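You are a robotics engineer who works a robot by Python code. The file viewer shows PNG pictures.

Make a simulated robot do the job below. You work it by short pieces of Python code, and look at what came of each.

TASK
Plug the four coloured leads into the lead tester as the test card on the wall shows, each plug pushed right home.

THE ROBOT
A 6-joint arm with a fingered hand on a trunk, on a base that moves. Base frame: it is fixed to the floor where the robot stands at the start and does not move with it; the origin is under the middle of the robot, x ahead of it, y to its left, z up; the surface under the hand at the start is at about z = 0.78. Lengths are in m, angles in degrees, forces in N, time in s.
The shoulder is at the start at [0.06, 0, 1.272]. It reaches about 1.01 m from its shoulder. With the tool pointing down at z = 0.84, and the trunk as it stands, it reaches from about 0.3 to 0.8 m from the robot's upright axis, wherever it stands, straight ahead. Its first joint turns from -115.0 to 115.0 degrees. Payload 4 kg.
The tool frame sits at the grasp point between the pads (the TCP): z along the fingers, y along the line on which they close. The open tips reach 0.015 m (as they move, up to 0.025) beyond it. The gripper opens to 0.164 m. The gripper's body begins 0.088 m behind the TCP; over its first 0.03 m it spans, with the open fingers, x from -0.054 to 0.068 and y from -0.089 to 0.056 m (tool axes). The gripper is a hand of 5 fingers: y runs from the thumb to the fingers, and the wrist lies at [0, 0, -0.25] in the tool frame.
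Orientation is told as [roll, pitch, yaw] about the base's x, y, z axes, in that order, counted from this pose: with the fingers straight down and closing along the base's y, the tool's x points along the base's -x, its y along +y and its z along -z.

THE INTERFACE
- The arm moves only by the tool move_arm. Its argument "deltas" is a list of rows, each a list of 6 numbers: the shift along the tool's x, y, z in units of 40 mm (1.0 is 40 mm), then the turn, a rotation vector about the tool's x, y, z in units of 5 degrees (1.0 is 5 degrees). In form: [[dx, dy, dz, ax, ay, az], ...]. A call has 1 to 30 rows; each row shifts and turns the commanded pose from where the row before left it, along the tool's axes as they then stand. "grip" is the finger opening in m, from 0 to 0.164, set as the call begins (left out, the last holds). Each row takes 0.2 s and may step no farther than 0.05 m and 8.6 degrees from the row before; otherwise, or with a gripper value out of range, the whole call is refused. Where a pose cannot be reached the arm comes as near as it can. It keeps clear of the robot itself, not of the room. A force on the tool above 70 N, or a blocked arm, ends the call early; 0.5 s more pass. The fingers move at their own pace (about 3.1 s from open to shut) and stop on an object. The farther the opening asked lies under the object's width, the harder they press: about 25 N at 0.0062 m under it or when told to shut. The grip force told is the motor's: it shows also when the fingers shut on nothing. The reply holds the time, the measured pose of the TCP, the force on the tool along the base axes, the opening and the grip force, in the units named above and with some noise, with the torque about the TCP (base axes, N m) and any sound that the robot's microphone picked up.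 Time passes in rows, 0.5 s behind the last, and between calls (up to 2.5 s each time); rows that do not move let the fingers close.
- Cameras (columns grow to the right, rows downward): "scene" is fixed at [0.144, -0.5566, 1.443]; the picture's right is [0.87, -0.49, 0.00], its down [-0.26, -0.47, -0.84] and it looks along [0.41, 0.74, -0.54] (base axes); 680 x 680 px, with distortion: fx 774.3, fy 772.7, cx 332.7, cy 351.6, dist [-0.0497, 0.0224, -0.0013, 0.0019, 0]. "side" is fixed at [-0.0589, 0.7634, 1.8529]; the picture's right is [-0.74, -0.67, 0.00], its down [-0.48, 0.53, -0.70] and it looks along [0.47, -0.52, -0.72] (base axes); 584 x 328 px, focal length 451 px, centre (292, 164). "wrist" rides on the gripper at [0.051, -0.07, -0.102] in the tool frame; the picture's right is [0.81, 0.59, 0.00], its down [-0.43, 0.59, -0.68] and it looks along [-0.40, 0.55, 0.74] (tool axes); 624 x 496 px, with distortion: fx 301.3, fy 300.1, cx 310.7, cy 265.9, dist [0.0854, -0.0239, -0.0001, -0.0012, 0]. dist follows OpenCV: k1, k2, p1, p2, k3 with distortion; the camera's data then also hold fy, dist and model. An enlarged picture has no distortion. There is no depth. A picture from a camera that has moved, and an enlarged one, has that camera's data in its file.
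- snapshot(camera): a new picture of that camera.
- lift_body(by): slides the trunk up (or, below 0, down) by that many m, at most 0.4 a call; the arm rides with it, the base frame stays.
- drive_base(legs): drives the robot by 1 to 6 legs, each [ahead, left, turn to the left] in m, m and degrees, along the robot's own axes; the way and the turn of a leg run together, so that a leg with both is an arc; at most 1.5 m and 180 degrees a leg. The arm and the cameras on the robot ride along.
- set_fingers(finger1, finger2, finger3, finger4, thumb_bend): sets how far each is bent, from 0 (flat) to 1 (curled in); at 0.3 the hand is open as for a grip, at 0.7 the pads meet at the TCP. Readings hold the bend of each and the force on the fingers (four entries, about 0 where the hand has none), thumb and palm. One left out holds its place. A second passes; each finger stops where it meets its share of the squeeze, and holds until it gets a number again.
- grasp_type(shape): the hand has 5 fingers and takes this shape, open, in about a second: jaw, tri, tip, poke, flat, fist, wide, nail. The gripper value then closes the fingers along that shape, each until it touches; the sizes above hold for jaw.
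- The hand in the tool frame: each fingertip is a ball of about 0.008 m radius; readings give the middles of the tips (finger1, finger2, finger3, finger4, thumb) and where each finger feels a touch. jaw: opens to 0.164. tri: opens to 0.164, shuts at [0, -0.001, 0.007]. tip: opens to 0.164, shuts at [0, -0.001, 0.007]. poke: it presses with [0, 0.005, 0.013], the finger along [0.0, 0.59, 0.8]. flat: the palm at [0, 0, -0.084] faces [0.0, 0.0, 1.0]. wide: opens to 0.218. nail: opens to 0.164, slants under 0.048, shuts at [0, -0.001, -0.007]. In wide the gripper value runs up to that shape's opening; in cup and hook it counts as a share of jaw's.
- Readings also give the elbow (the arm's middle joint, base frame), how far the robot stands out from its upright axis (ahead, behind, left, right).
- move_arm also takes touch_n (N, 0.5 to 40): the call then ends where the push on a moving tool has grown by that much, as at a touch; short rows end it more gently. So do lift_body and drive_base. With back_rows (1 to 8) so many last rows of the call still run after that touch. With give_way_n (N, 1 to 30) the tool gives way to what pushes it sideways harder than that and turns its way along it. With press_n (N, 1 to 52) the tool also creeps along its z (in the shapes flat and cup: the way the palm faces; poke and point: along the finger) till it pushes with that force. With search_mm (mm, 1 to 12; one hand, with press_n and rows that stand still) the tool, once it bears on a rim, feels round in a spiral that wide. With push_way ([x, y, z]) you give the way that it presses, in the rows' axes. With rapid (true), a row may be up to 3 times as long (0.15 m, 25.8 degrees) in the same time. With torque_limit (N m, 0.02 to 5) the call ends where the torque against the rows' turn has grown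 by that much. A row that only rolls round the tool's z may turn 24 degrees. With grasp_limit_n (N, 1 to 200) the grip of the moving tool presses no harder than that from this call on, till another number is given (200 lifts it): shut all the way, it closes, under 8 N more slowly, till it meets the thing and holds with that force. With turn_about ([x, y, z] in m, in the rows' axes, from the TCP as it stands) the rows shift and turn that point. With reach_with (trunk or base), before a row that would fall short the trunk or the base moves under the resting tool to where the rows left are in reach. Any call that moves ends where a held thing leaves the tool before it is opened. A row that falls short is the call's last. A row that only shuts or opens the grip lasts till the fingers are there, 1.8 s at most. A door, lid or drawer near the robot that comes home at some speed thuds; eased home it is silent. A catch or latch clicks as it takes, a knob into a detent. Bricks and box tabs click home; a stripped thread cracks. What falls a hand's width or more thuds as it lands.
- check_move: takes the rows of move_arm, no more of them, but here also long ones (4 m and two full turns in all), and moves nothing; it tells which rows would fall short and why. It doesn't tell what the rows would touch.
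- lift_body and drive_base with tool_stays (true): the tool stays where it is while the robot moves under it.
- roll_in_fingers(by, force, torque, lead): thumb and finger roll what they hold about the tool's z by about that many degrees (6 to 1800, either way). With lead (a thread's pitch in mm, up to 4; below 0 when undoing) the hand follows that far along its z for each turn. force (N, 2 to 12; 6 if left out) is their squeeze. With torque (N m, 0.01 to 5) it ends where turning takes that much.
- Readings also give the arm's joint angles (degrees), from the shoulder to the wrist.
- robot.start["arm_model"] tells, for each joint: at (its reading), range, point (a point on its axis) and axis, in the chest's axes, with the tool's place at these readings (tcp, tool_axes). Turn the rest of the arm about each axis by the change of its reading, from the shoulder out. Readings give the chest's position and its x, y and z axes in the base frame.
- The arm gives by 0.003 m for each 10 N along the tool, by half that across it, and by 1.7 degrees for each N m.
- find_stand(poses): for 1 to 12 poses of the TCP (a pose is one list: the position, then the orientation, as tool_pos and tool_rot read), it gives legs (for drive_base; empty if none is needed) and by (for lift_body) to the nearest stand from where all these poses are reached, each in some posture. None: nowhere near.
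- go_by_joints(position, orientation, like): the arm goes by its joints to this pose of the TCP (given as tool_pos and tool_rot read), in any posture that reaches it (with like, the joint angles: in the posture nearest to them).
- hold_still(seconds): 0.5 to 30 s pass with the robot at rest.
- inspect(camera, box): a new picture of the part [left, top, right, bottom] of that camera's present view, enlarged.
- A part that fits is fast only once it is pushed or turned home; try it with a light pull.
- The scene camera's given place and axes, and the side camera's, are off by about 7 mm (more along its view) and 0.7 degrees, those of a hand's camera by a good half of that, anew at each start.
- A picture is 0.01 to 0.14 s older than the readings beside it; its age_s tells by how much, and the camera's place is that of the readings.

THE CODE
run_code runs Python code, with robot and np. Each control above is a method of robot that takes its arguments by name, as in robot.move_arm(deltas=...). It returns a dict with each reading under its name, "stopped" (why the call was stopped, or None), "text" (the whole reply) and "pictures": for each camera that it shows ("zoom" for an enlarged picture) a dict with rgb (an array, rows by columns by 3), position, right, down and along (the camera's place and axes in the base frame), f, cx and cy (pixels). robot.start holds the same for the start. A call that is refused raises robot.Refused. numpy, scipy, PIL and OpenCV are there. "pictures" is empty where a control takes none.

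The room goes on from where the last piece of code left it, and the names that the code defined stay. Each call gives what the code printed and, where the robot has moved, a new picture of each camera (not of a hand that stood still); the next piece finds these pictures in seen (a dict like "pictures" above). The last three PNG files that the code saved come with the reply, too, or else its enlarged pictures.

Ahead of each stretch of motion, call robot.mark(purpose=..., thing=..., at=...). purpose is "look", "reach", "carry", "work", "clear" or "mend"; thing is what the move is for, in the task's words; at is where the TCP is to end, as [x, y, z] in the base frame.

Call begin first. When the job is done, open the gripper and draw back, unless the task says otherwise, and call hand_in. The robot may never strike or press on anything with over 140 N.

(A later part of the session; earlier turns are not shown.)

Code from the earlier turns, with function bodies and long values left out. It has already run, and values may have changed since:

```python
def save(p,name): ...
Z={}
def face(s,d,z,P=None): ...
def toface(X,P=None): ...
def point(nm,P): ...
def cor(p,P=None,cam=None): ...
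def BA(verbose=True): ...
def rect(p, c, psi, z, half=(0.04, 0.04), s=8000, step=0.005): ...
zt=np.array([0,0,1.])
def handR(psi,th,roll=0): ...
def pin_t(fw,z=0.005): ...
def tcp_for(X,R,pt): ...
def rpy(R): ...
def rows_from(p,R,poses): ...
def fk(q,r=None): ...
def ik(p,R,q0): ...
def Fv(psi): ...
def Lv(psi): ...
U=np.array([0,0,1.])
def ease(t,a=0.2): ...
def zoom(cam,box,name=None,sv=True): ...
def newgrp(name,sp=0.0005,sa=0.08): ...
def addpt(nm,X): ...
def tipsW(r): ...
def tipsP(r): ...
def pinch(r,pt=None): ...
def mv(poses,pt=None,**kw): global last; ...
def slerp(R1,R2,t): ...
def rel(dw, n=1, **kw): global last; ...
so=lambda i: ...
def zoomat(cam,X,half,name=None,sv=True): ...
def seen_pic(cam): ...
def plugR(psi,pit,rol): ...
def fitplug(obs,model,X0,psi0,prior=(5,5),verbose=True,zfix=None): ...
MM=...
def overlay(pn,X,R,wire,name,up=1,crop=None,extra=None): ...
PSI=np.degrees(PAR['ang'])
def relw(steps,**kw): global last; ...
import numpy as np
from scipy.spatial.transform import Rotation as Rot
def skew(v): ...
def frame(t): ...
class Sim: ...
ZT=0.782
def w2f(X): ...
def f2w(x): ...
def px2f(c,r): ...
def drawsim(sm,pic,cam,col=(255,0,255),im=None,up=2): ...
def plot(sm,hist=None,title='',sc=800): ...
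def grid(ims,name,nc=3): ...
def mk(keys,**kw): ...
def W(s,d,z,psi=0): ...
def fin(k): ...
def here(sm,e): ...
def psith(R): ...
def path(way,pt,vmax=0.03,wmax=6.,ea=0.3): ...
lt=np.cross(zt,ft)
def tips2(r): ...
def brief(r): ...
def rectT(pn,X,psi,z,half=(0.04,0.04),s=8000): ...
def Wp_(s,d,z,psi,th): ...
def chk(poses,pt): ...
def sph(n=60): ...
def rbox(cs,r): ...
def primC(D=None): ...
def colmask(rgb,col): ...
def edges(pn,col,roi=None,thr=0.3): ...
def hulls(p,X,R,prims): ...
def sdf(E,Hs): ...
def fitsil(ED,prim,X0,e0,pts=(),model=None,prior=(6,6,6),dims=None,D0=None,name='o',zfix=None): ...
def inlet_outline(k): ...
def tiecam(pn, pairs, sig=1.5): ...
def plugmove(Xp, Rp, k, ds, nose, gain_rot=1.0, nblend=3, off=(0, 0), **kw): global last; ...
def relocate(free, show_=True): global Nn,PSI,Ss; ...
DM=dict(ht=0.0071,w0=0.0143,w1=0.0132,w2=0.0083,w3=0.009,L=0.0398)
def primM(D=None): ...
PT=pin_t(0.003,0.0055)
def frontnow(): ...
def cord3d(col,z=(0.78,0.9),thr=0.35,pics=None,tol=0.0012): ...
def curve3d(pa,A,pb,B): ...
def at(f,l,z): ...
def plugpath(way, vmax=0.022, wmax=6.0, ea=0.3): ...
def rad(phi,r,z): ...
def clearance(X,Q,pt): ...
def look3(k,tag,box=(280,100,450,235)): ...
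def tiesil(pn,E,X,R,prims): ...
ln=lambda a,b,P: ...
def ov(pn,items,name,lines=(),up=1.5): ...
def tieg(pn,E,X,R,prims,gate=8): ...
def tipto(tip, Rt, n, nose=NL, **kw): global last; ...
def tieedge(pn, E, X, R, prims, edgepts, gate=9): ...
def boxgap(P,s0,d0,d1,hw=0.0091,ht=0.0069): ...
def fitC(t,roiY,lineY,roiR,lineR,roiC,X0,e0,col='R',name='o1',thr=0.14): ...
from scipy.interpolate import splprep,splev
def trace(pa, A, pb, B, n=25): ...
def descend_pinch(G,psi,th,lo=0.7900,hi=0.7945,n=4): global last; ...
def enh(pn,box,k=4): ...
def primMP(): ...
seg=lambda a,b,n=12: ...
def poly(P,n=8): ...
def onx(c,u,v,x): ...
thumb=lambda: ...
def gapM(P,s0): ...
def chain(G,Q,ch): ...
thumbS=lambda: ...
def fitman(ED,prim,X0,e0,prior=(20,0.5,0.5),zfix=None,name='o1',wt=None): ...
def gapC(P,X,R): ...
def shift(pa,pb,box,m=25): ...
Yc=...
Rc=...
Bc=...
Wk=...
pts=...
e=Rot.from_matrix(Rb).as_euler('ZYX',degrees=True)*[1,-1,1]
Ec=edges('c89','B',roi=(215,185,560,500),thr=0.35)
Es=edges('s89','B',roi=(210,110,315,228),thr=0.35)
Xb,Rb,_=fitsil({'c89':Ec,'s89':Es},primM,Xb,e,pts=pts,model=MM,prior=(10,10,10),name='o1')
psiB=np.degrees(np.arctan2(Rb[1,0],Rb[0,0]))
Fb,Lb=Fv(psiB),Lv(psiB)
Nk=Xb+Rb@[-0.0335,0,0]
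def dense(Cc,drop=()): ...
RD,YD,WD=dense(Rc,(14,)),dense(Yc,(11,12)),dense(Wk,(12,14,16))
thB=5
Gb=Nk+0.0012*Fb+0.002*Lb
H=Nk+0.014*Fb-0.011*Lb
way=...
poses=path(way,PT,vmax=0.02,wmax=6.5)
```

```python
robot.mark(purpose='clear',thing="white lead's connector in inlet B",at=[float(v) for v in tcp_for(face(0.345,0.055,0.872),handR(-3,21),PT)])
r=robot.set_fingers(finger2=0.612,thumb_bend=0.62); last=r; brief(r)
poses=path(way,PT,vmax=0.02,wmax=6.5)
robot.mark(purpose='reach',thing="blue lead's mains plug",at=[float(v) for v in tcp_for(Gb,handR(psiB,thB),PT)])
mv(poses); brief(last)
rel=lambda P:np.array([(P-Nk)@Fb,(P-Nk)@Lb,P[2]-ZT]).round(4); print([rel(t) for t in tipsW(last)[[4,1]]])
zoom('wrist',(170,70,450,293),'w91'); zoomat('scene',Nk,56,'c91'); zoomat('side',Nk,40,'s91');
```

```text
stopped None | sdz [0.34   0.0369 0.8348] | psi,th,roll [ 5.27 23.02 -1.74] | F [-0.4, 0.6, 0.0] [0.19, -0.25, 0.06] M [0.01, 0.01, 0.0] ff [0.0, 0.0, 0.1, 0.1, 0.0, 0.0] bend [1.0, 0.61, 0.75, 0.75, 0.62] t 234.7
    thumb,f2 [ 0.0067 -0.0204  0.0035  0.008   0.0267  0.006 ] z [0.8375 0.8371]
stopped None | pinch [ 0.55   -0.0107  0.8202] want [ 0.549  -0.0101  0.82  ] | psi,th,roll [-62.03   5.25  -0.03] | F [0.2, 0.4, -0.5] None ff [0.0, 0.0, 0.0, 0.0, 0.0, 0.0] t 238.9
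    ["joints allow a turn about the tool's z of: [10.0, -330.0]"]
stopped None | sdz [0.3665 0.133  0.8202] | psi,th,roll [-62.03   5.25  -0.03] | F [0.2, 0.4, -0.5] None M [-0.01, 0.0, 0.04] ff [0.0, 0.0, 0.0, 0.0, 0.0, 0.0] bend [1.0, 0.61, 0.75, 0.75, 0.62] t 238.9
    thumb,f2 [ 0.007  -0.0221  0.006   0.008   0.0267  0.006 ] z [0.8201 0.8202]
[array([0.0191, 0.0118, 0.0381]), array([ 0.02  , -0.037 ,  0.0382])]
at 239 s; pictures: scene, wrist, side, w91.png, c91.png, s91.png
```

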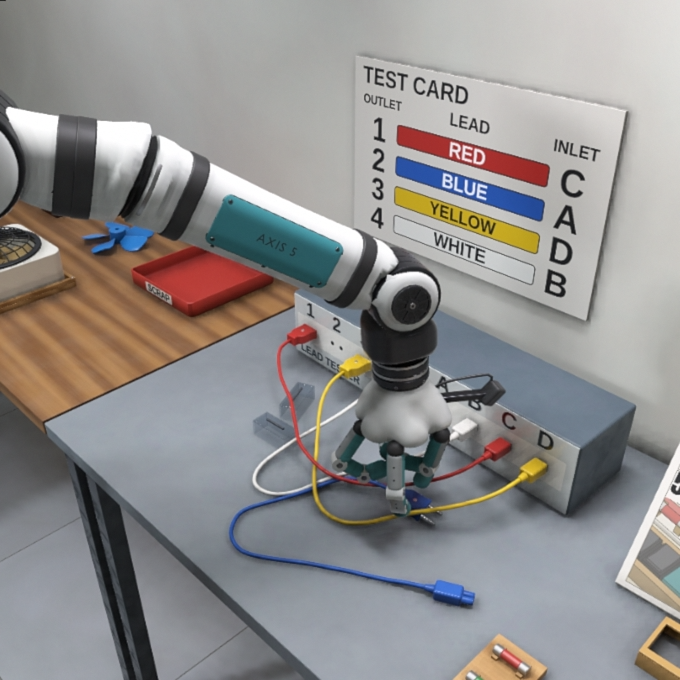

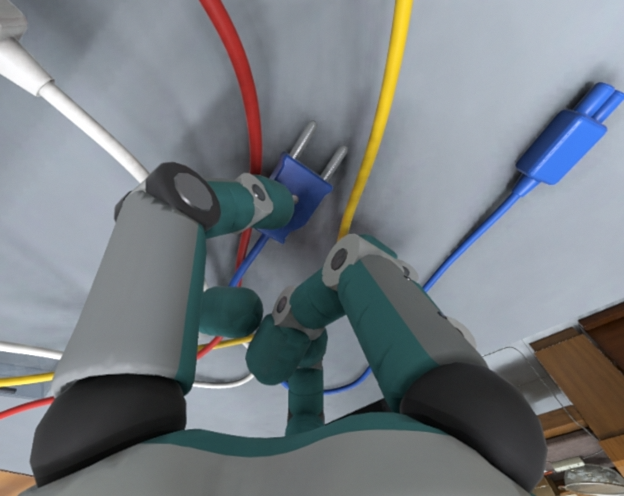

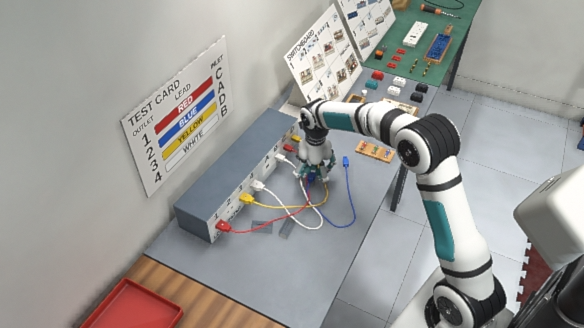

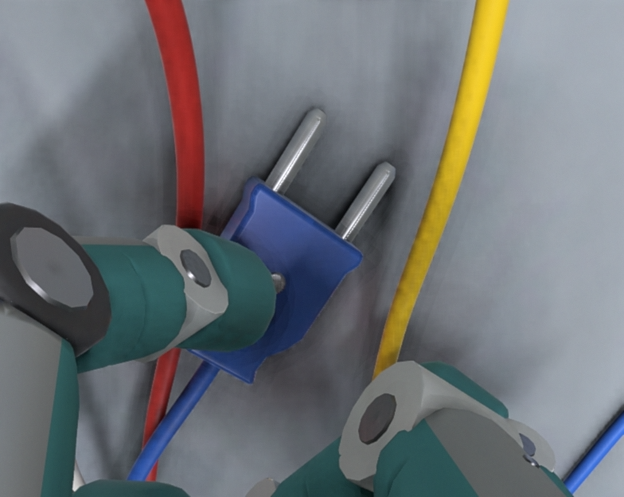

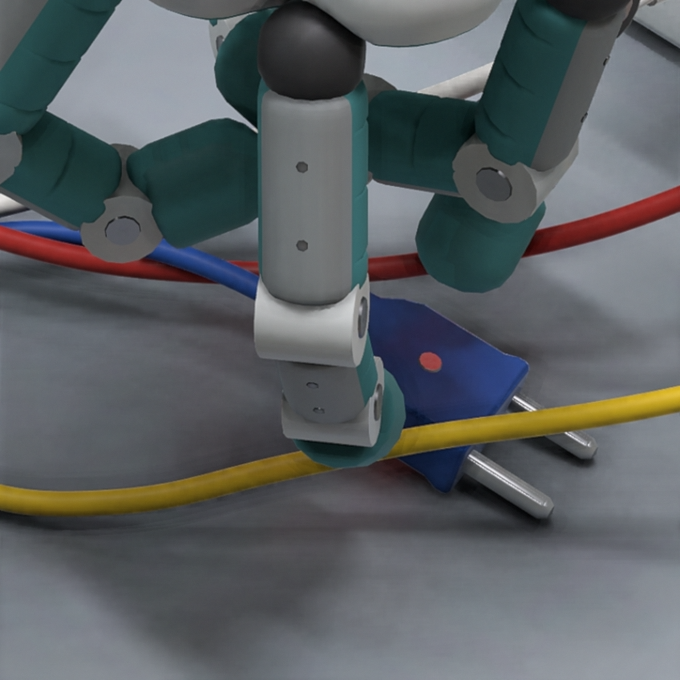

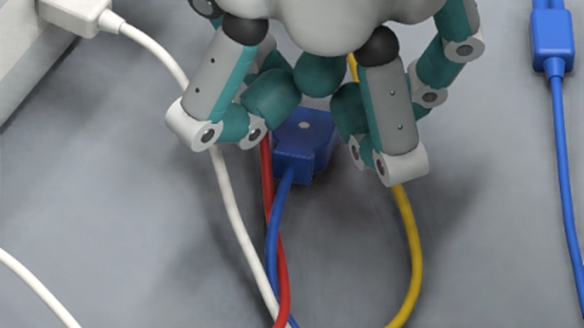

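```python
PB=lambda f,l,z:(np.r_[(Nk+f*Fb+l*Lb)[:2],ZT+z],psiB,thB,0)
poses=path([PB(0.013,-0.009,0.030),PB(0.008,-0.0006,0.026),PB(0.003,0.0024,0.019),PB(0.0012,0.0018,0.0135)],PT,vmax=0.006,wmax=6)
mv(poses,touch_n=4); brief(last); print([rel(t) for t in tipsW(last)[[4,1]]])
zoom('wrist',(170,70,450,293),'w92'); zoomat('scene',Nk,56,'c92'); zoomat('side',Nk,40,'s92');
```

```text
stopped stopped in row 9: the force on the tool changed by as much as was asked; the commanded pose now lies on the row's line, as far along as the tool got | pinch [0.5554 0.0066 0.7992] want [0.5542 0.0072 0.7955] | psi,th,roll [-61.64   4.93  -0.03] | F [-0.9, -0.1, 0.3] None ff [0.1, 0.0, 0.1, 0.1, 0.3, 0.1] t 241.3
    ["joints allow a turn about the tool's z of: [10.0, -330.0]", "stopped in row 9: the force on the tool changed by as much as was asked; the commanded pose now lies on the row's line, as far along as the tool got"]
stopped stopped in row 9: the force on the tool changed by as much as was asked; the commanded pose now lies on the row's line, as far along as the tool got | sdz [0.3508 0.1241 0.7992] | psi,th,roll [-61.64   4.93  -0.03] | F [-0.9, -0.1, 0.3] None M [0.0, -0.02, -0.01] ff [0.1, 0.0, 0.1, 0.1, 0.3, 0.1] bend [1.0, 0.61, 0.75, 0.75, 0.61] t 241.3
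    thumb,f2 [ 0.0058 -0.0175 -0.0012  0.008   0.0267  0.006 ] z [0.8061 0.7991]
[array([0.0045, 0.02  , 0.0241]), array([ 0.0075, -0.0241,  0.0171])]
at 242 s; pictures: scene, wrist, side, w92.png, c92.png, s92.png
```

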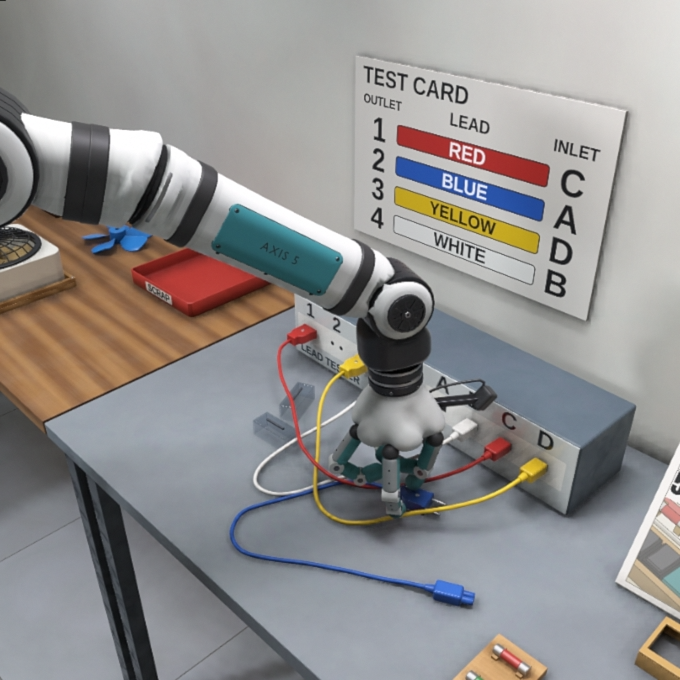

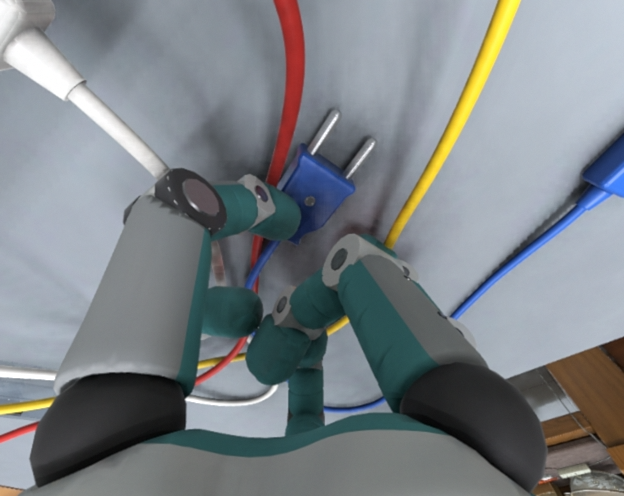

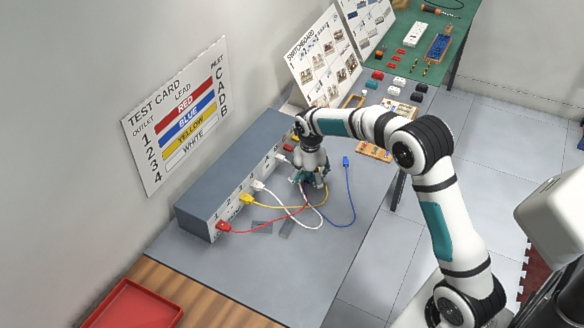

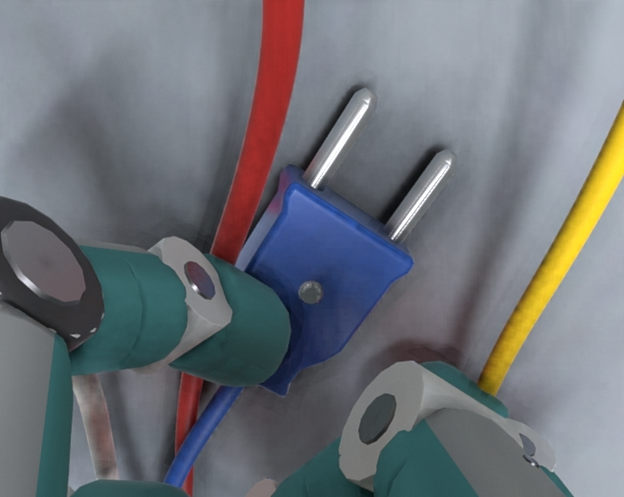

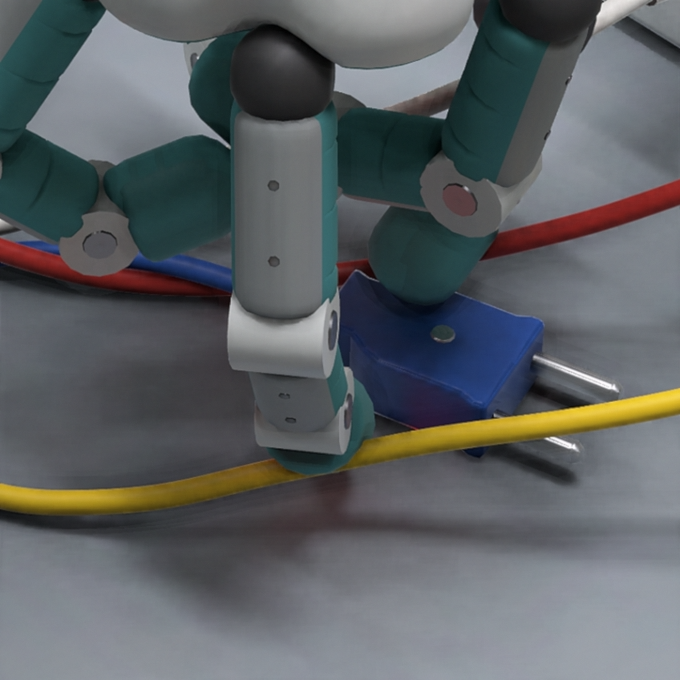

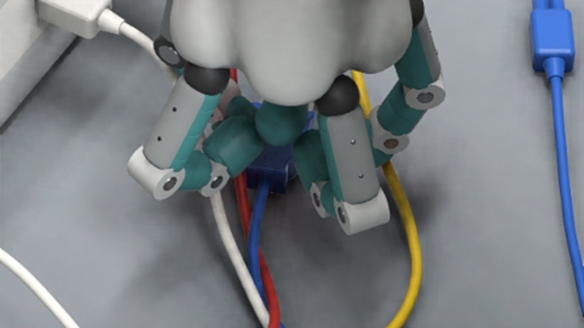

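```python
import inspect as _i
print(PT,Nk,Fb,Lb,psiB,thB)
brief(last)
```

```text
[ 0.0029 -0.0009  0.0055] [0.5521 0.0074 0.7963] [ 0.4715 -0.8819  0.    ] [0.8819 0.4715 0.    ] -61.87094824927525 5
stopped stopped in row 9: the force on the tool changed by as much as was asked; the commanded pose now lies on the row's line, as far along as the tool got | sdz [0.3508 0.1241 0.7992] | psi,th,roll [-61.64   4.93  -0.03] | F [-0.9, -0.1, 0.3] None M [0.0, -0.02, -0.01] ff [0.1, 0.0, 0.1, 0.1, 0.3, 0.1] bend [1.0, 0.61, 0.75, 0.75, 0.61] t 241.3
    thumb,f2 [ 0.0058 -0.0175 -0.0012  0.008   0.0267  0.006 ] z [0.8061 0.7991]
at 242 s; pictures: none, as the robot has not moved
```

```python
print(MM)
for n in ['w92','c92','s92']:
    save(Z[n],n+'.png'); print(n,Z[n]['rgb'].shape)
```

```text
{'pL': (0.0171, 0.0095, 0), 'pR': (0.0171, -0.0095, 0), 'sw': (-0.0155, 0, 0.0079), 'bL': (0, 0.0095, 0), 'bR': (0, -0.0095, 0), 'cab': (-0.04, 0, 0)}
w92 (497, 624, 3)
c92 (680, 680, 3)
s92 (328, 584, 3)
at 242 s; pictures: w92.png, c92.png, s92.png
```

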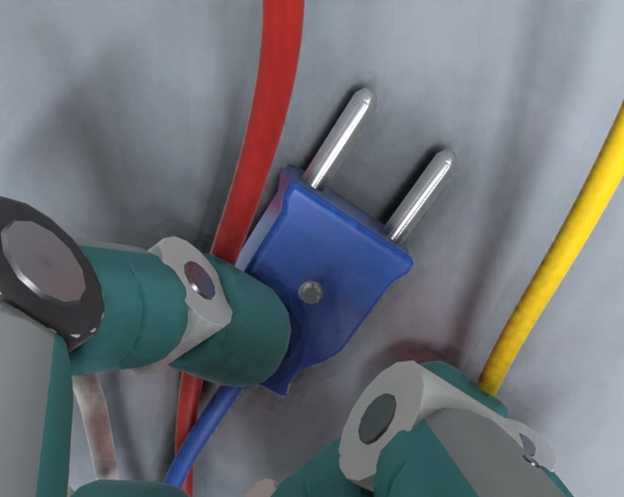

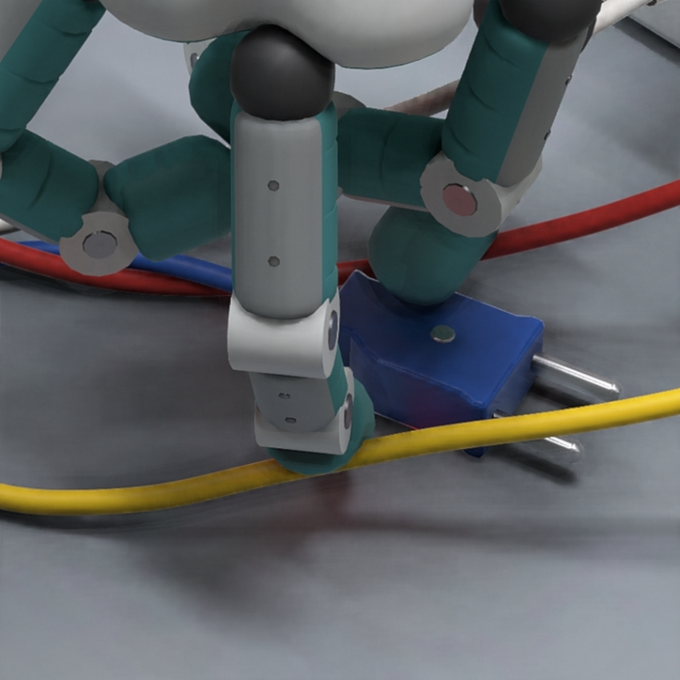

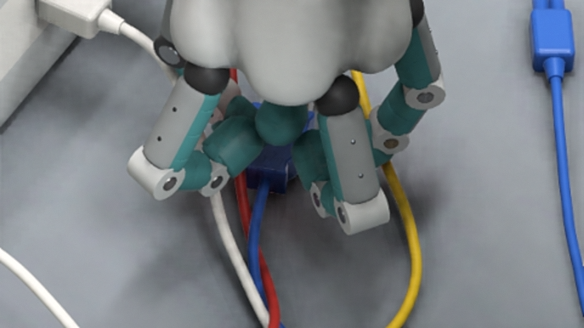

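```python
obs=[('sw','w92',311,292),('pL','w92',363,96),('pR','w92',444,158),('sw','c92',442,333),('pL','c92',614,390),('pR','c92',573,449)]
Xq,Rq=fitplug(obs,MM,Xb,psiB,prior=(8,8))
ED={'w92':edges('w92','B',(230,150,430,400),0.35),'c92':edges('c92','B',(330,260,560,470),0.35)}
Xq,Rq,_=fitsil(ED,primM,Xq,np.array([-64,0,0]),pts=[(o[0],o[1],o[2],o[3],1.5) for o in obs],model=MM,prior=(8,8,8),name='fit')
print(rel(Xq),rel(Xq+Rq@[-0.0335,0,0]),[rel(t) for t in tipsW(last)])
```

```text
front centre [ 0.5771 -0.0146  0.7893] sdz [0.3762 0.1074 0.7893] psi,pitch,roll [-58.83  -1.23   1.02] sd [0.16 0.15 0.24 0.56 0.83 1.56] 
 res [ 0.3 -2.6  0.9 -1.5  2.2 -2.9 -1.8 -1.8 -4.2 -1.6 -2.   0.  -0.2  0.1]
front sdz [0.3759 0.108  0.7899] psi-PSI,pitch,roll [-71.06  -0.55  -5.44]  {'w92': (106, 1.38), 'c92': (97, 1.57)}
[0.0309 0.0112 0.0079] [-0.0026  0.0093  0.0082] [array([-0.0266,  0.0021,  0.0677]), array([ 0.0075, -0.0241,  0.0171]), array([-0.0253, -0.0133,  0.0525]), array([-0.0264,  0.0184,  0.0527]), array([0.0045, 0.02  , 0.0241])]
at 242 s; pictures: fit.png
```

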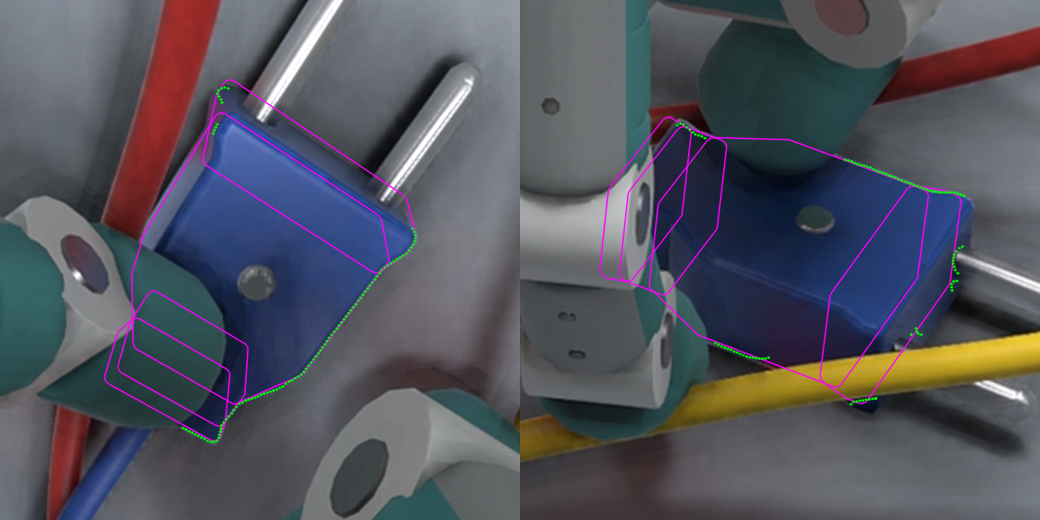

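```python
def sd2rel(T): return np.array([np.r_[rel(face(t[0],t[1],ZT+t[2])),t[3]] for t in T])
np.set_printoptions(suppress=True,precision=4,linewidth=150)
Tr=trace('w92',[(284,2),(277,70),(260,150),(243,210),(230,250),(192,385),(186,440),(184,470)],'c92',[(680,191),(620,211),(560,230),(497,247),(370,268),(340,272),(230,287),(140,280),(60,268),(0,250)],14)
print(sd2rel(Tr))
Ty=trace('w92',[(622,122),(580,210),(535,290),(505,345),(490,390)],'c92',[(680,402),(580,417),(480,434),(380,449),(280,475),(180,492),(80,500),(0,497)],8)
print(sd2rel(Ty))
print(DM)
p=zoomat('side',pinch(last),60,'s93')
p=zoomat('scene',pinch(last),130,'c93')
```

```text
[[ 0.0538  0.044   0.0435 17.5774]
 [ 0.0507  0.0422  0.0445  0.9118]
 [ 0.0467  0.0403  0.042   0.2115]
 [ 0.0422  0.0382  0.039   0.3382]
 [ 0.0369  0.0361  0.0355  0.8793]
 [ 0.0308  0.0338  0.0315  0.4647]
 [ 0.0237  0.0314  0.027   0.8861]
 [ 0.0157  0.0289  0.0225  0.0556]
 [ 0.0066  0.0261  0.018   0.287 ]
 [-0.0034  0.0229  0.0135  0.9531]
 [-0.0145  0.019   0.009   0.7612]
 [-0.0271  0.0139  0.004   0.5824]
 [-0.0383  0.0087  0.0025  0.6926]
 [-0.0489  0.0034  0.003   1.0794]]
[[ 0.0692 -0.0038  0.035   1.2384]
 [ 0.0643 -0.0069  0.0335  0.6282]
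 [ 0.0588 -0.01    0.032   0.2104]
 [ 0.0527 -0.0134  0.03    0.8178]
 [ 0.0458 -0.0172  0.0275  0.7443]
 [ 0.038  -0.0211  0.025   0.8965]
 [ 0.0294 -0.0258  0.0225  0.8443]
 [ 0.0201 -0.0325  0.02    0.8392]]
{'ht': np.float64(0.007323128222119701), 'w0': np.float64(0.01426029209926276), 'w1': np.float64(0.013060683603518121), 'w2': 0.0083, 'w3': np.float64(0.009036032392451708), 'L': np.float64(0.03942869218974103)}
at 242 s; pictures: s93.png, c93.png
```

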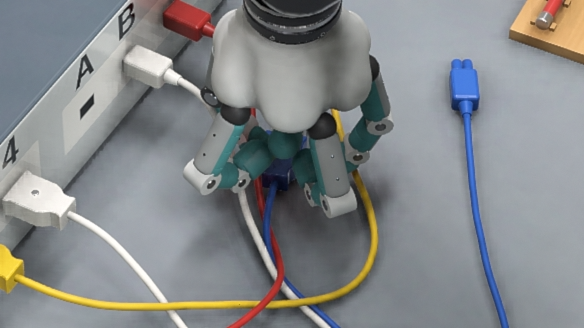

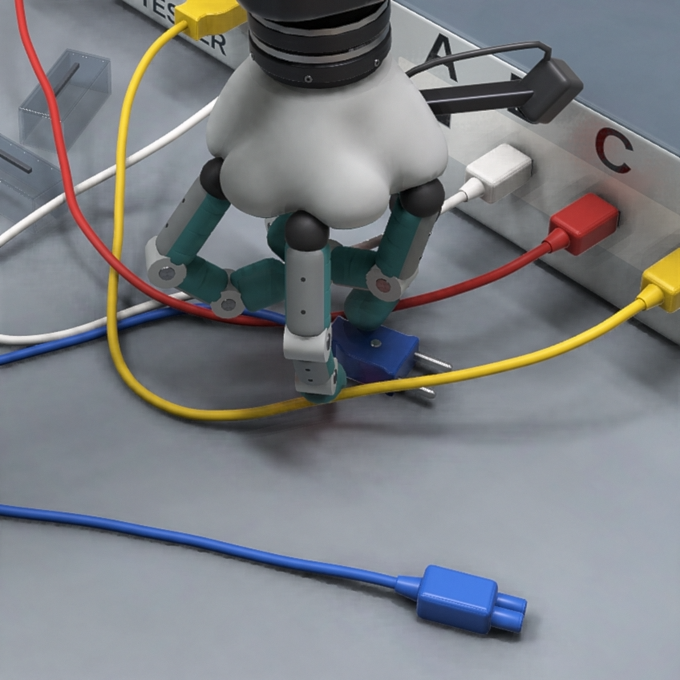

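```python
print([k for k in Z][-25:])
ks=[k for k in Z if k[1:] in('91','90')]
print(ks)
for n in ks[-3:]: save(Z[n],n+'.png')
print(last['text'])
```

```text
['c82', 'c83', 'w84', 'c84', 'w85', 'c85', 'w86', 'c86', 'w87', 'c87', 'w88', 'c88', 's88', 'c89', 's89', 'c90', 's90', 'w91', 'c91', 's91', 'w92', 'c92', 's92', 's93', 'c93']
['c90', 's90', 'w91', 'c91', 's91']
time: 241.3
tool_pos: [0.5538, 0.0096, 0.8044]
tool_rot: [-1.5, 4.7, 100.3]
contact_force: [-0.9, -0.1, 0.3]
moment: [0.0, -0.02, -0.01]
opening: 0.0398
gripper_force: 0.1
shape: fingers
bend: [1.0, 0.61, 0.75, 0.75, 0.61]
finger forces: [0.1, 0.0, 0.1, 0.1, 0.3, 0.1]
fingertips: [[-0.0203, 0.007, -0.0473], [0.0159, 0.0229, 0.006], [-0.0156, 0.0217, -0.0321], [-0.0263, -0.0082, -0.0324], [0.0001, -0.0184, -0.0012]]
joint angles: [12.7, 31.5, 0.0, 91.7, -4.6, 53.5, 159.4]
elbow: [0.1918, 0.1117, 1.2441]
joints allow a turn about the tool's z of: [10.0, -330.0]
trunk travel left (down, up): [-0.491, 0.499]
robot x, y, heading: [-0.0792, 0.1558, -0.1]
stands out: [0.735, 0.344, 0.317, 0.317]
chest position: [-0.0798, 0.1585, 0.9626]
chest axes: [[1.0, -0.0043, -0.0016], [0.0043, 1.0, -0.0004], [0.0016, 0.0004, 1.0]]
stopped in row 9: the force on the tool changed by as much as was asked; the commanded pose now lies on the row's line, as far along as the tool got
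at 242 s; pictures: w91.png, c91.png, s91.png
```

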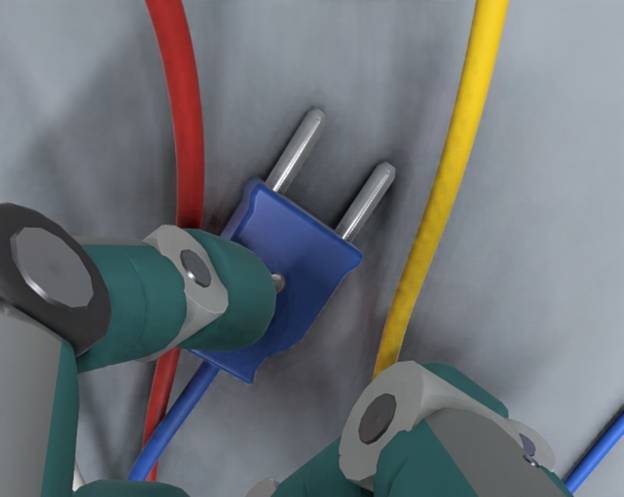

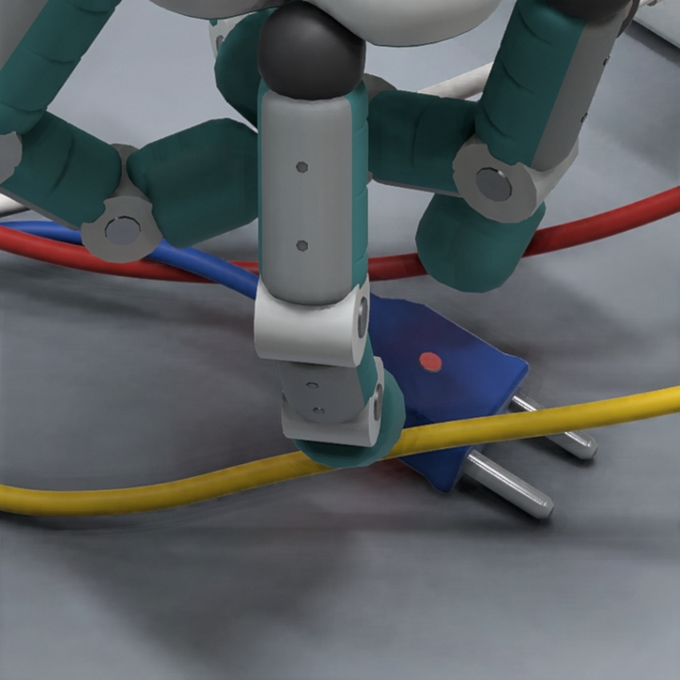

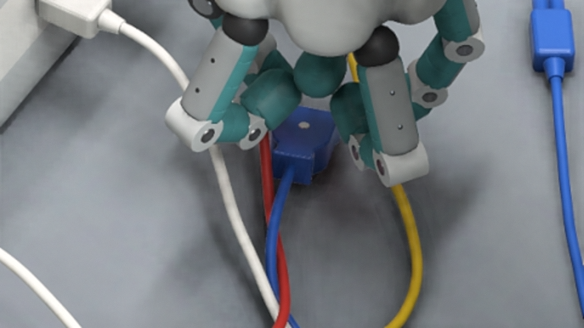

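```python
e=Rot.from_matrix(Rb).as_euler('ZYX',degrees=True); print('free plug',rel(Xb),e[0],-e[1],e[2])
Tr0=trace('w91',[(165,2),(180,60),(188,130),(191,190),(190,225),(167,360),(157,405),(150,440)],'c91',[(680,200),(620,220),(560,238),(527,245),(416,266),(370,269),(250,270),(180,272),(100,264),(0,240)],14)
print(sd2rel(Tr0))
# thumb and f2 tip position against bend (from the log of readings if there is one)
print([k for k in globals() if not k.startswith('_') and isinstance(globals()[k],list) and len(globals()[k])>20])
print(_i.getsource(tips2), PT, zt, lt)
```

```text
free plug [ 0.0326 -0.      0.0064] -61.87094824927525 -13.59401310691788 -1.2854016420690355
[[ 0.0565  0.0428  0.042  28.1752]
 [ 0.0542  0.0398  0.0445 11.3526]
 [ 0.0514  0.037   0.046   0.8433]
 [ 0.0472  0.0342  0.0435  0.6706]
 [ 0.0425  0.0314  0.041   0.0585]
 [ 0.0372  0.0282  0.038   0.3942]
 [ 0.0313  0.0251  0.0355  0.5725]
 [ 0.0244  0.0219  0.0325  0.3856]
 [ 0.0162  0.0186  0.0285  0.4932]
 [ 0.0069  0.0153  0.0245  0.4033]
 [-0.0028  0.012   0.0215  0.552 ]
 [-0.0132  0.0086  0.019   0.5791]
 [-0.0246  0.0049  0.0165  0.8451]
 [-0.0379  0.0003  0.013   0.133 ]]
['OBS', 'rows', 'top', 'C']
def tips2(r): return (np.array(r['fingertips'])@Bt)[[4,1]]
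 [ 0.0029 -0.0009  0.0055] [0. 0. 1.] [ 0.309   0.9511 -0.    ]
at 242 s; pictures: none, as the robot has not moved
```

```python
Xb0,Rb0,Nk0,Fb0,Lb0=Xb,Rb,Nk,Fb,Lb
Xb,Rb=Xq,Rq; psiB=-58.7; Fb,Lb=Fv(psiB),Lv(psiB); Nk=Xb+Rb@[-0.0335,0,0]
print('PT',rel(pinch(last)),[rel(t) for t in tipsW(last)[[4,1]]])
P=lambda f,l,z,psi,th:(np.r_[(Nk+f*Fb+l*Lb)[:2],ZT+z],psi,th,-0.0)
c=rel(pinch(last))
way=[P(c[0]-0.001,c[1]-0.0035,c[2]+0.0075,-61,6),P(0.000,-0.003,0.0245,-60,8),P(-0.001,0.0025,0.0205,-59,10),P(-0.001,0.003,0.0155,-58.7,12)]
poses=path(way,PT,vmax=0.005,wmax=2); print(len(poses)); print([rel(x[0]) for x in poses]); ok=chk(poses,PT)
for th in (12,15,18): chk([(way[-1][0],handR(-58.7,th))],PT) if False else print(th,ik(tcp_for(way[-1][0],handR(-58.7,th),PT),handR(-58.7,th),np.array(last['joint angles'])).round(0))
```

```text
PT [ 0.0045 -0.007   0.0172] [array([0.0076, 0.0103, 0.0241]), array([ 0.0082, -0.0339,  0.0171])]
9
[array([ 0.0044, -0.0075,  0.0179]), array([ 0.0041, -0.0088,  0.0202]), array([ 0.0036, -0.0103,  0.0241]), array([ 0.0019, -0.0074,  0.0246]), array([ 0.    , -0.0031,  0.0245]), array([-0.0008,  0.001 ,  0.0226]), array([-0.001 ,  0.0028,  0.019 ]), array([-0.001 ,  0.003 ,  0.0164]), array([-0.001 ,  0.003 ,  0.0155])]
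every row is in reach | joints min [  9.  30.  -0.  91. -12.  47. 160.] max [ 13.  32.   0.  96.  -5.  54. 165.]
12 [  9.  30.  -0.  96. -12.  47. 165.]
15 [  8.  29.   0.  98. -16.  45. 169.]
18 [  7.  28.  -0. 100. -21.  43. 174.]
at 242 s; pictures: scene, wrist, side
```

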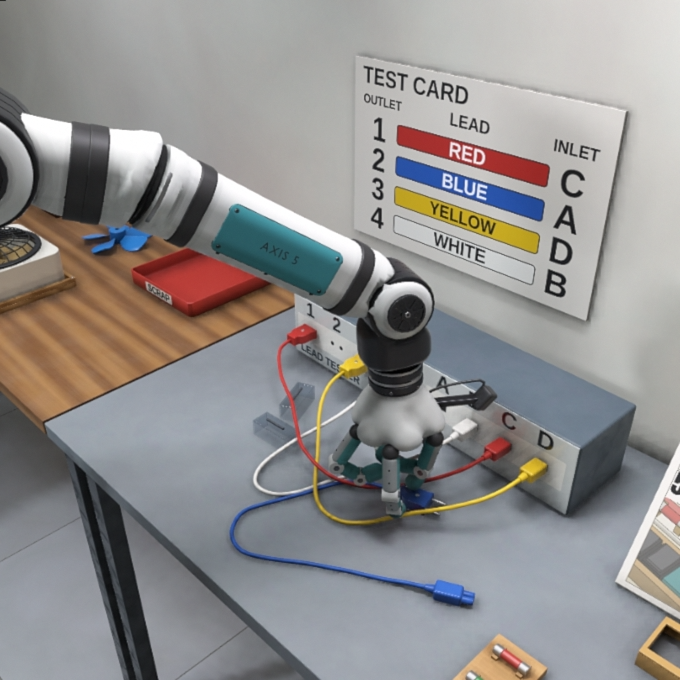

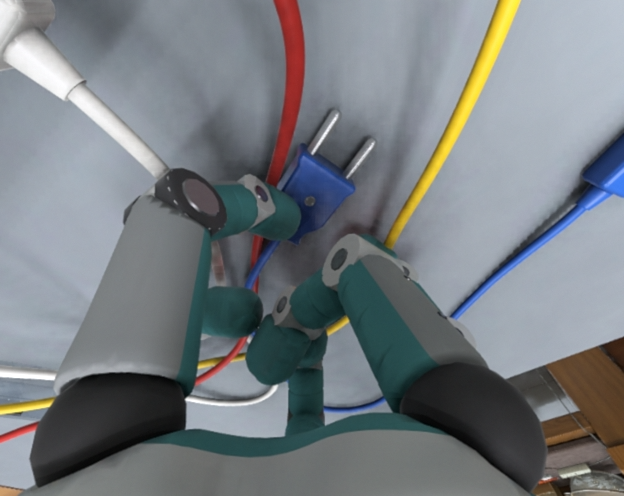

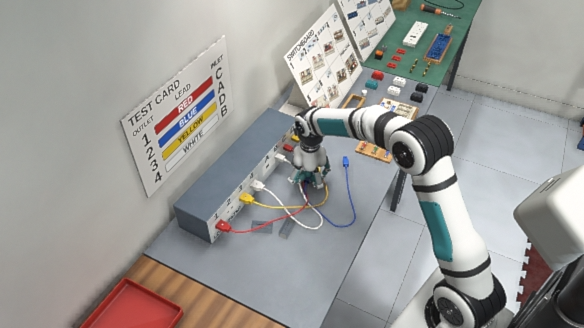

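```python
robot.mark(purpose='reach',thing="blue lead's mains plug",at=[float(v) for v in tcp_for(way[-1][0],handR(-58.7,12),PT)])
r=mv(poses,PT,touch_n=3); brief(r); print([rel(t) for t in tipsW(last)[[4,1]]])
zoomat('wrist',Nk+0.015*Fb,110,'w94'); zoomat('scene',Nk+0.005*Fb,57,'c94'); zoomat('side',Nk,48,'s94')
```

```text
stopped None | pinch [0.5601 0.0175 0.7964] want [0.5611 0.0165 0.7975] | psi,th,roll [-58.78  12.17   0.19] | F [-0.4, -1.0, 1.1] None ff [0.0, 0.0, 0.0, 0.0, 0.0, 0.1] t 244.0
    ["joints allow a turn about the tool's z of: [0.0, -330.0]"]
stopped None | sdz [0.3411 0.1171 0.7964] | psi,th,roll [-58.78  12.17   0.19] | F [-0.4, -1.0, 1.1] None M [0.03, -0.02, -0.08] ff [0.0, 0.0, 0.0, 0.0, 0.0, 0.1] bend [1.0, 0.61, 0.75, 0.75, 0.63] t 244.0
    thumb,f2 [ 0.0059 -0.0167  0.0003  0.008   0.0267  0.006 ] z [0.8021 0.7968]
[array([-0.0007,  0.0194,  0.0201]), array([ 0.0026, -0.024 ,  0.0148])]
at 244 s; pictures: scene, wrist, side, w94.png, c94.png, s94.png
```

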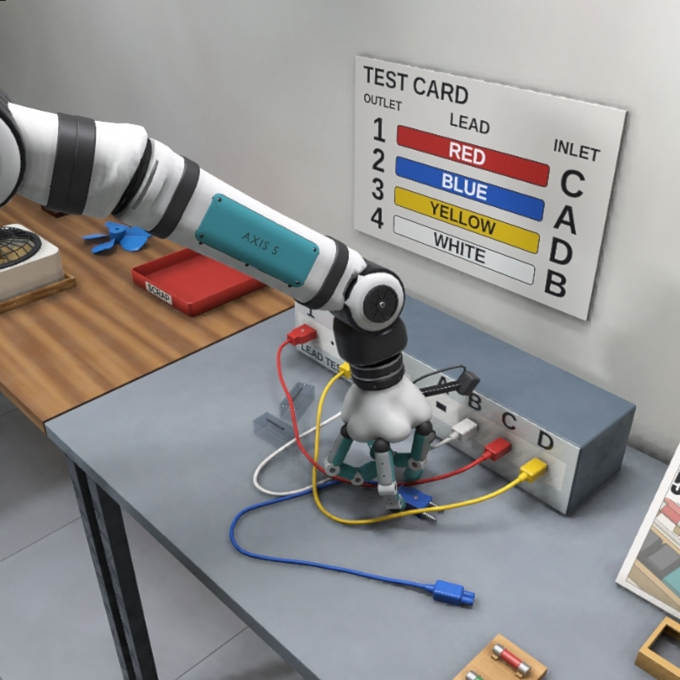

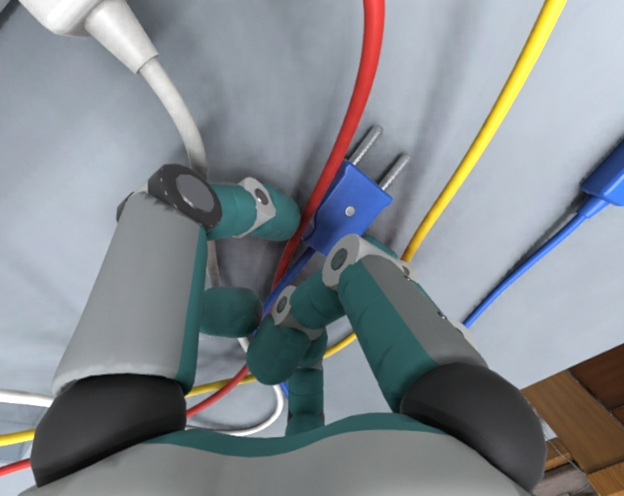

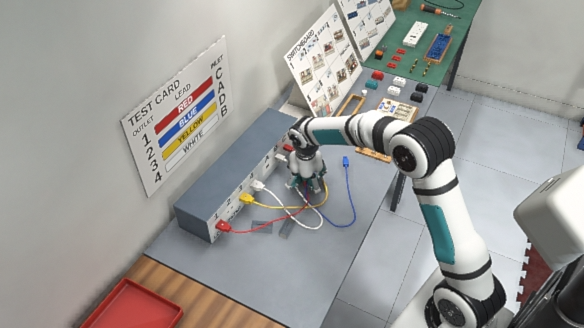

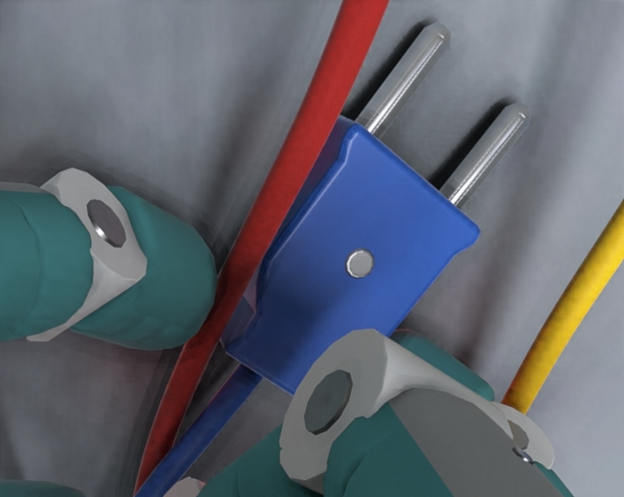

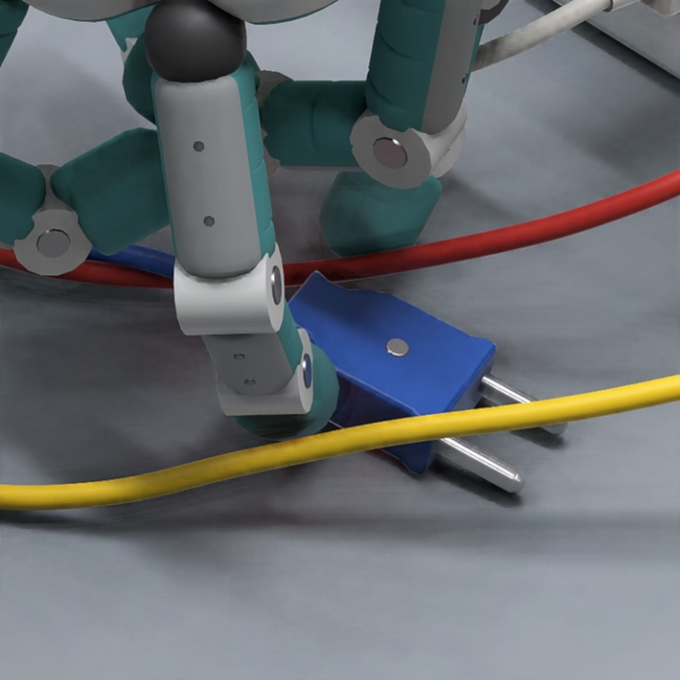

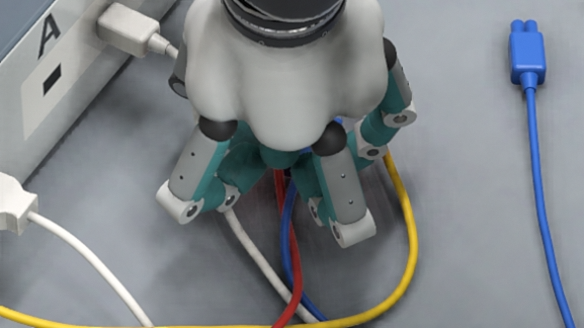

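```python
obs=[('sw','w94',359,263),('pL','w94',437,33),('pR','w94',517,113),('sw','c94',397,346),('pL','c94',558,425),('pR','c94',515,483)]
Xq,Rq=fitplug(obs,MM,Xb,psiB,prior=(15,15))
e=Rot.from_matrix(Rq).as_euler('ZYX',degrees=True)
ED={'w94':edges('w94','B',(210,100,490,400),0.35),'c94':edges('c94','B',(285,260,510,480),0.35)}
Xq,Rq,_=fitsil(ED,primM,Xq,np.array([e[0],-e[1],e[2]]),pts=[(o[0],o[1],o[2],o[3],1.5) for o in obs],model=MM,prior=(8,8,8),name='fit')
print('front',rel(Xq),'neck',rel(Xq+Rq@[-0.0335,0,0]),[rel(t) for t in tipsW(last)])
Tr=trace('w94',[(364,2),(335,80),(292,168),(250,245),(215,315),(180,385),(158,440),(148,470)],'c94',[(680,183),(620,206),(540,231),(460,251),(380,265),(300,274),(170,280),(100,275),(0,256)],14)
print(sd2rel(Tr)); print(last['joint angles'],last['fingertips'])
```

```text
front centre [ 0.5717 -0.0172  0.7876] sdz [0.3775 0.1133 0.7876] psi,pitch,roll [-62.46  -8.16   0.7 ] sd [0.14 0.12 0.21 0.44 0.67 1.23] 
 res [ 2.  -4.   0.4 -1.7  0.9 -1.6 -1.8  0.3 -4.2 -1.8 -4.3 -1.5 -0.5  0. ]
front sdz [0.3772 0.1127 0.7897] psi-PSI,pitch,roll [-73.17  -6.05 -12.35]  {'w94': (156, 2.08), 'c94': (120, 1.75)}
front [ 0.0332 -0.0049  0.0077] neck [-0.0001 -0.0037  0.0113] [array([-0.0375,  0.0022,  0.0608]), array([ 0.0026, -0.024 ,  0.0148]), array([-0.0343, -0.0132,  0.0459]), array([-0.0353,  0.0185,  0.0461]), array([-0.0007,  0.0194,  0.0201])]
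[[ 0.046   0.0243  0.0385  0.6282]
 [ 0.0423  0.0225  0.0365  0.9536]
 [ 0.0382  0.0208  0.0345  0.3508]
 [ 0.0338  0.0192  0.032   0.4715]
 [ 0.0289  0.0176  0.0295  0.8158]
 [ 0.0234  0.016   0.0265  0.5836]
 [ 0.0175  0.0144  0.0235  0.7586]
 [ 0.0112  0.0126  0.0205  0.7427]
 [ 0.0044  0.0108  0.018   0.5237]
 [-0.0031  0.0087  0.015   0.3664]
 [-0.0112  0.0066  0.012   1.0811]
 [-0.0197  0.0043  0.0095  0.0958]
 [-0.0286  0.0016  0.0075  0.9028]
 [-0.0377 -0.0015  0.006   0.571 ]]
[9.4, 29.4, 0.0, 96.3, -12.4, 46.9, 165.1] [[-0.0203, 0.007, -0.0473], [0.0159, 0.0229, 0.006], [-0.0156, 0.0217, -0.0321], [-0.0263, -0.0082, -0.0324], [0.0004, -0.0177, 0.0003]]
at 244 s; pictures: fit.png
```

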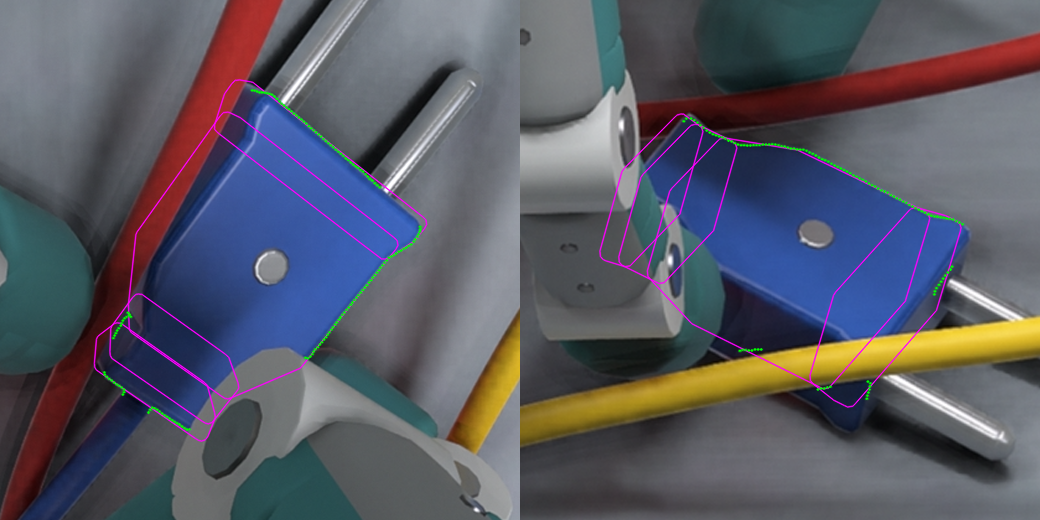

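```python
c=rel(pinch(last)); print(c)
way=[P(0.001,0.003,0.028,-59,11),P(0.012,-0.006,0.044,-59.5,9),P(0.022,-0.016,0.047,-60,8)]
poses=path(way,PT,vmax=0.012,wmax=3); print(len(poses)); ok=chk(poses,PT)
if ok:
    robot.mark(purpose='mend',thing="blue lead's mains plug",at=[float(v) for v in tcp_for(way[-1][0],handR(-60,8),PT)])
    r=mv(poses,PT); brief(r)
    last=robot.set_fingers(finger2=0.67,thumb_bend=0.68); brief(last); print([rel(t) for t in tipsW(last)[[4,1]]])
    zoomat('wrist',Nk+0.02*Fb,110,'w95'); zoomat('scene',Nk+0.01*Fb+0.01*U,57,'c95'); zoomat('side',Nk,48,'s95')
```

```text
[-0.0024  0.0027  0.0144]
7
every row is in reach | joints min [  9.  29.  -0.  91. -12.  47. 158.] max [ 13.  29.   0.  96.  -7.  54. 165.]
stopped stopped in row 6: the held thing left the tool; the commanded pose is now the measured one | pinch [0.5629 0.0072 0.8231] want [ 0.5569 -0.013   0.829 ] | psi,th,roll [-59.09   9.42  -0.14] | F [0.2, -0.3, 0.0] None ff [0.1, 0.1, 0.0, 0.0, 0.0, 0.0] t 245.6
    ["joints allow a turn about the tool's z of: [10.0, -330.0]", 'stopped in row 6: the held thing left the tool; the commanded pose is now the measured one']
stopped stopped in row 6: the held thing left the tool; the commanded pose is now the measured one | sdz [0.3518 0.1167 0.8231] | psi,th,roll [-59.09   9.42  -0.14] | F [0.2, -0.3, 0.0] None M [-0.01, 0.03, -0.02] ff [0.1, 0.1, 0.0, 0.0, 0.0, 0.0] bend [1.0, 0.61, 0.75, 0.75, 0.63] t 245.6
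    thumb,f2 [ 0.0059 -0.0167  0.0003  0.008   0.0267  0.006 ] z [0.8286 0.8235]
stopped None | sdz [0.3535 0.1174 0.8236] | psi,th,roll [-59.11   9.39  -0.23] | F [-1.2, -0.3, 0.5] [0.26, -0.02, 0.15] M [0.01, -0.01, 0.0] ff [0.0, 0.0, 0.0, 0.0, 0.0, 0.1] bend [1.0, 0.67, 0.75, 0.75, 0.69] t 246.6
    thumb,f2 [ 0.0027 -0.0095  0.0053  0.0048  0.0142  0.0072] z [0.8237 0.8222]
[array([0.0089, 0.0079, 0.0417]), array([ 0.0111, -0.0158,  0.0402])]
at 247 s; pictures: scene, wrist, side, w95.png, c95.png, s95.png
```

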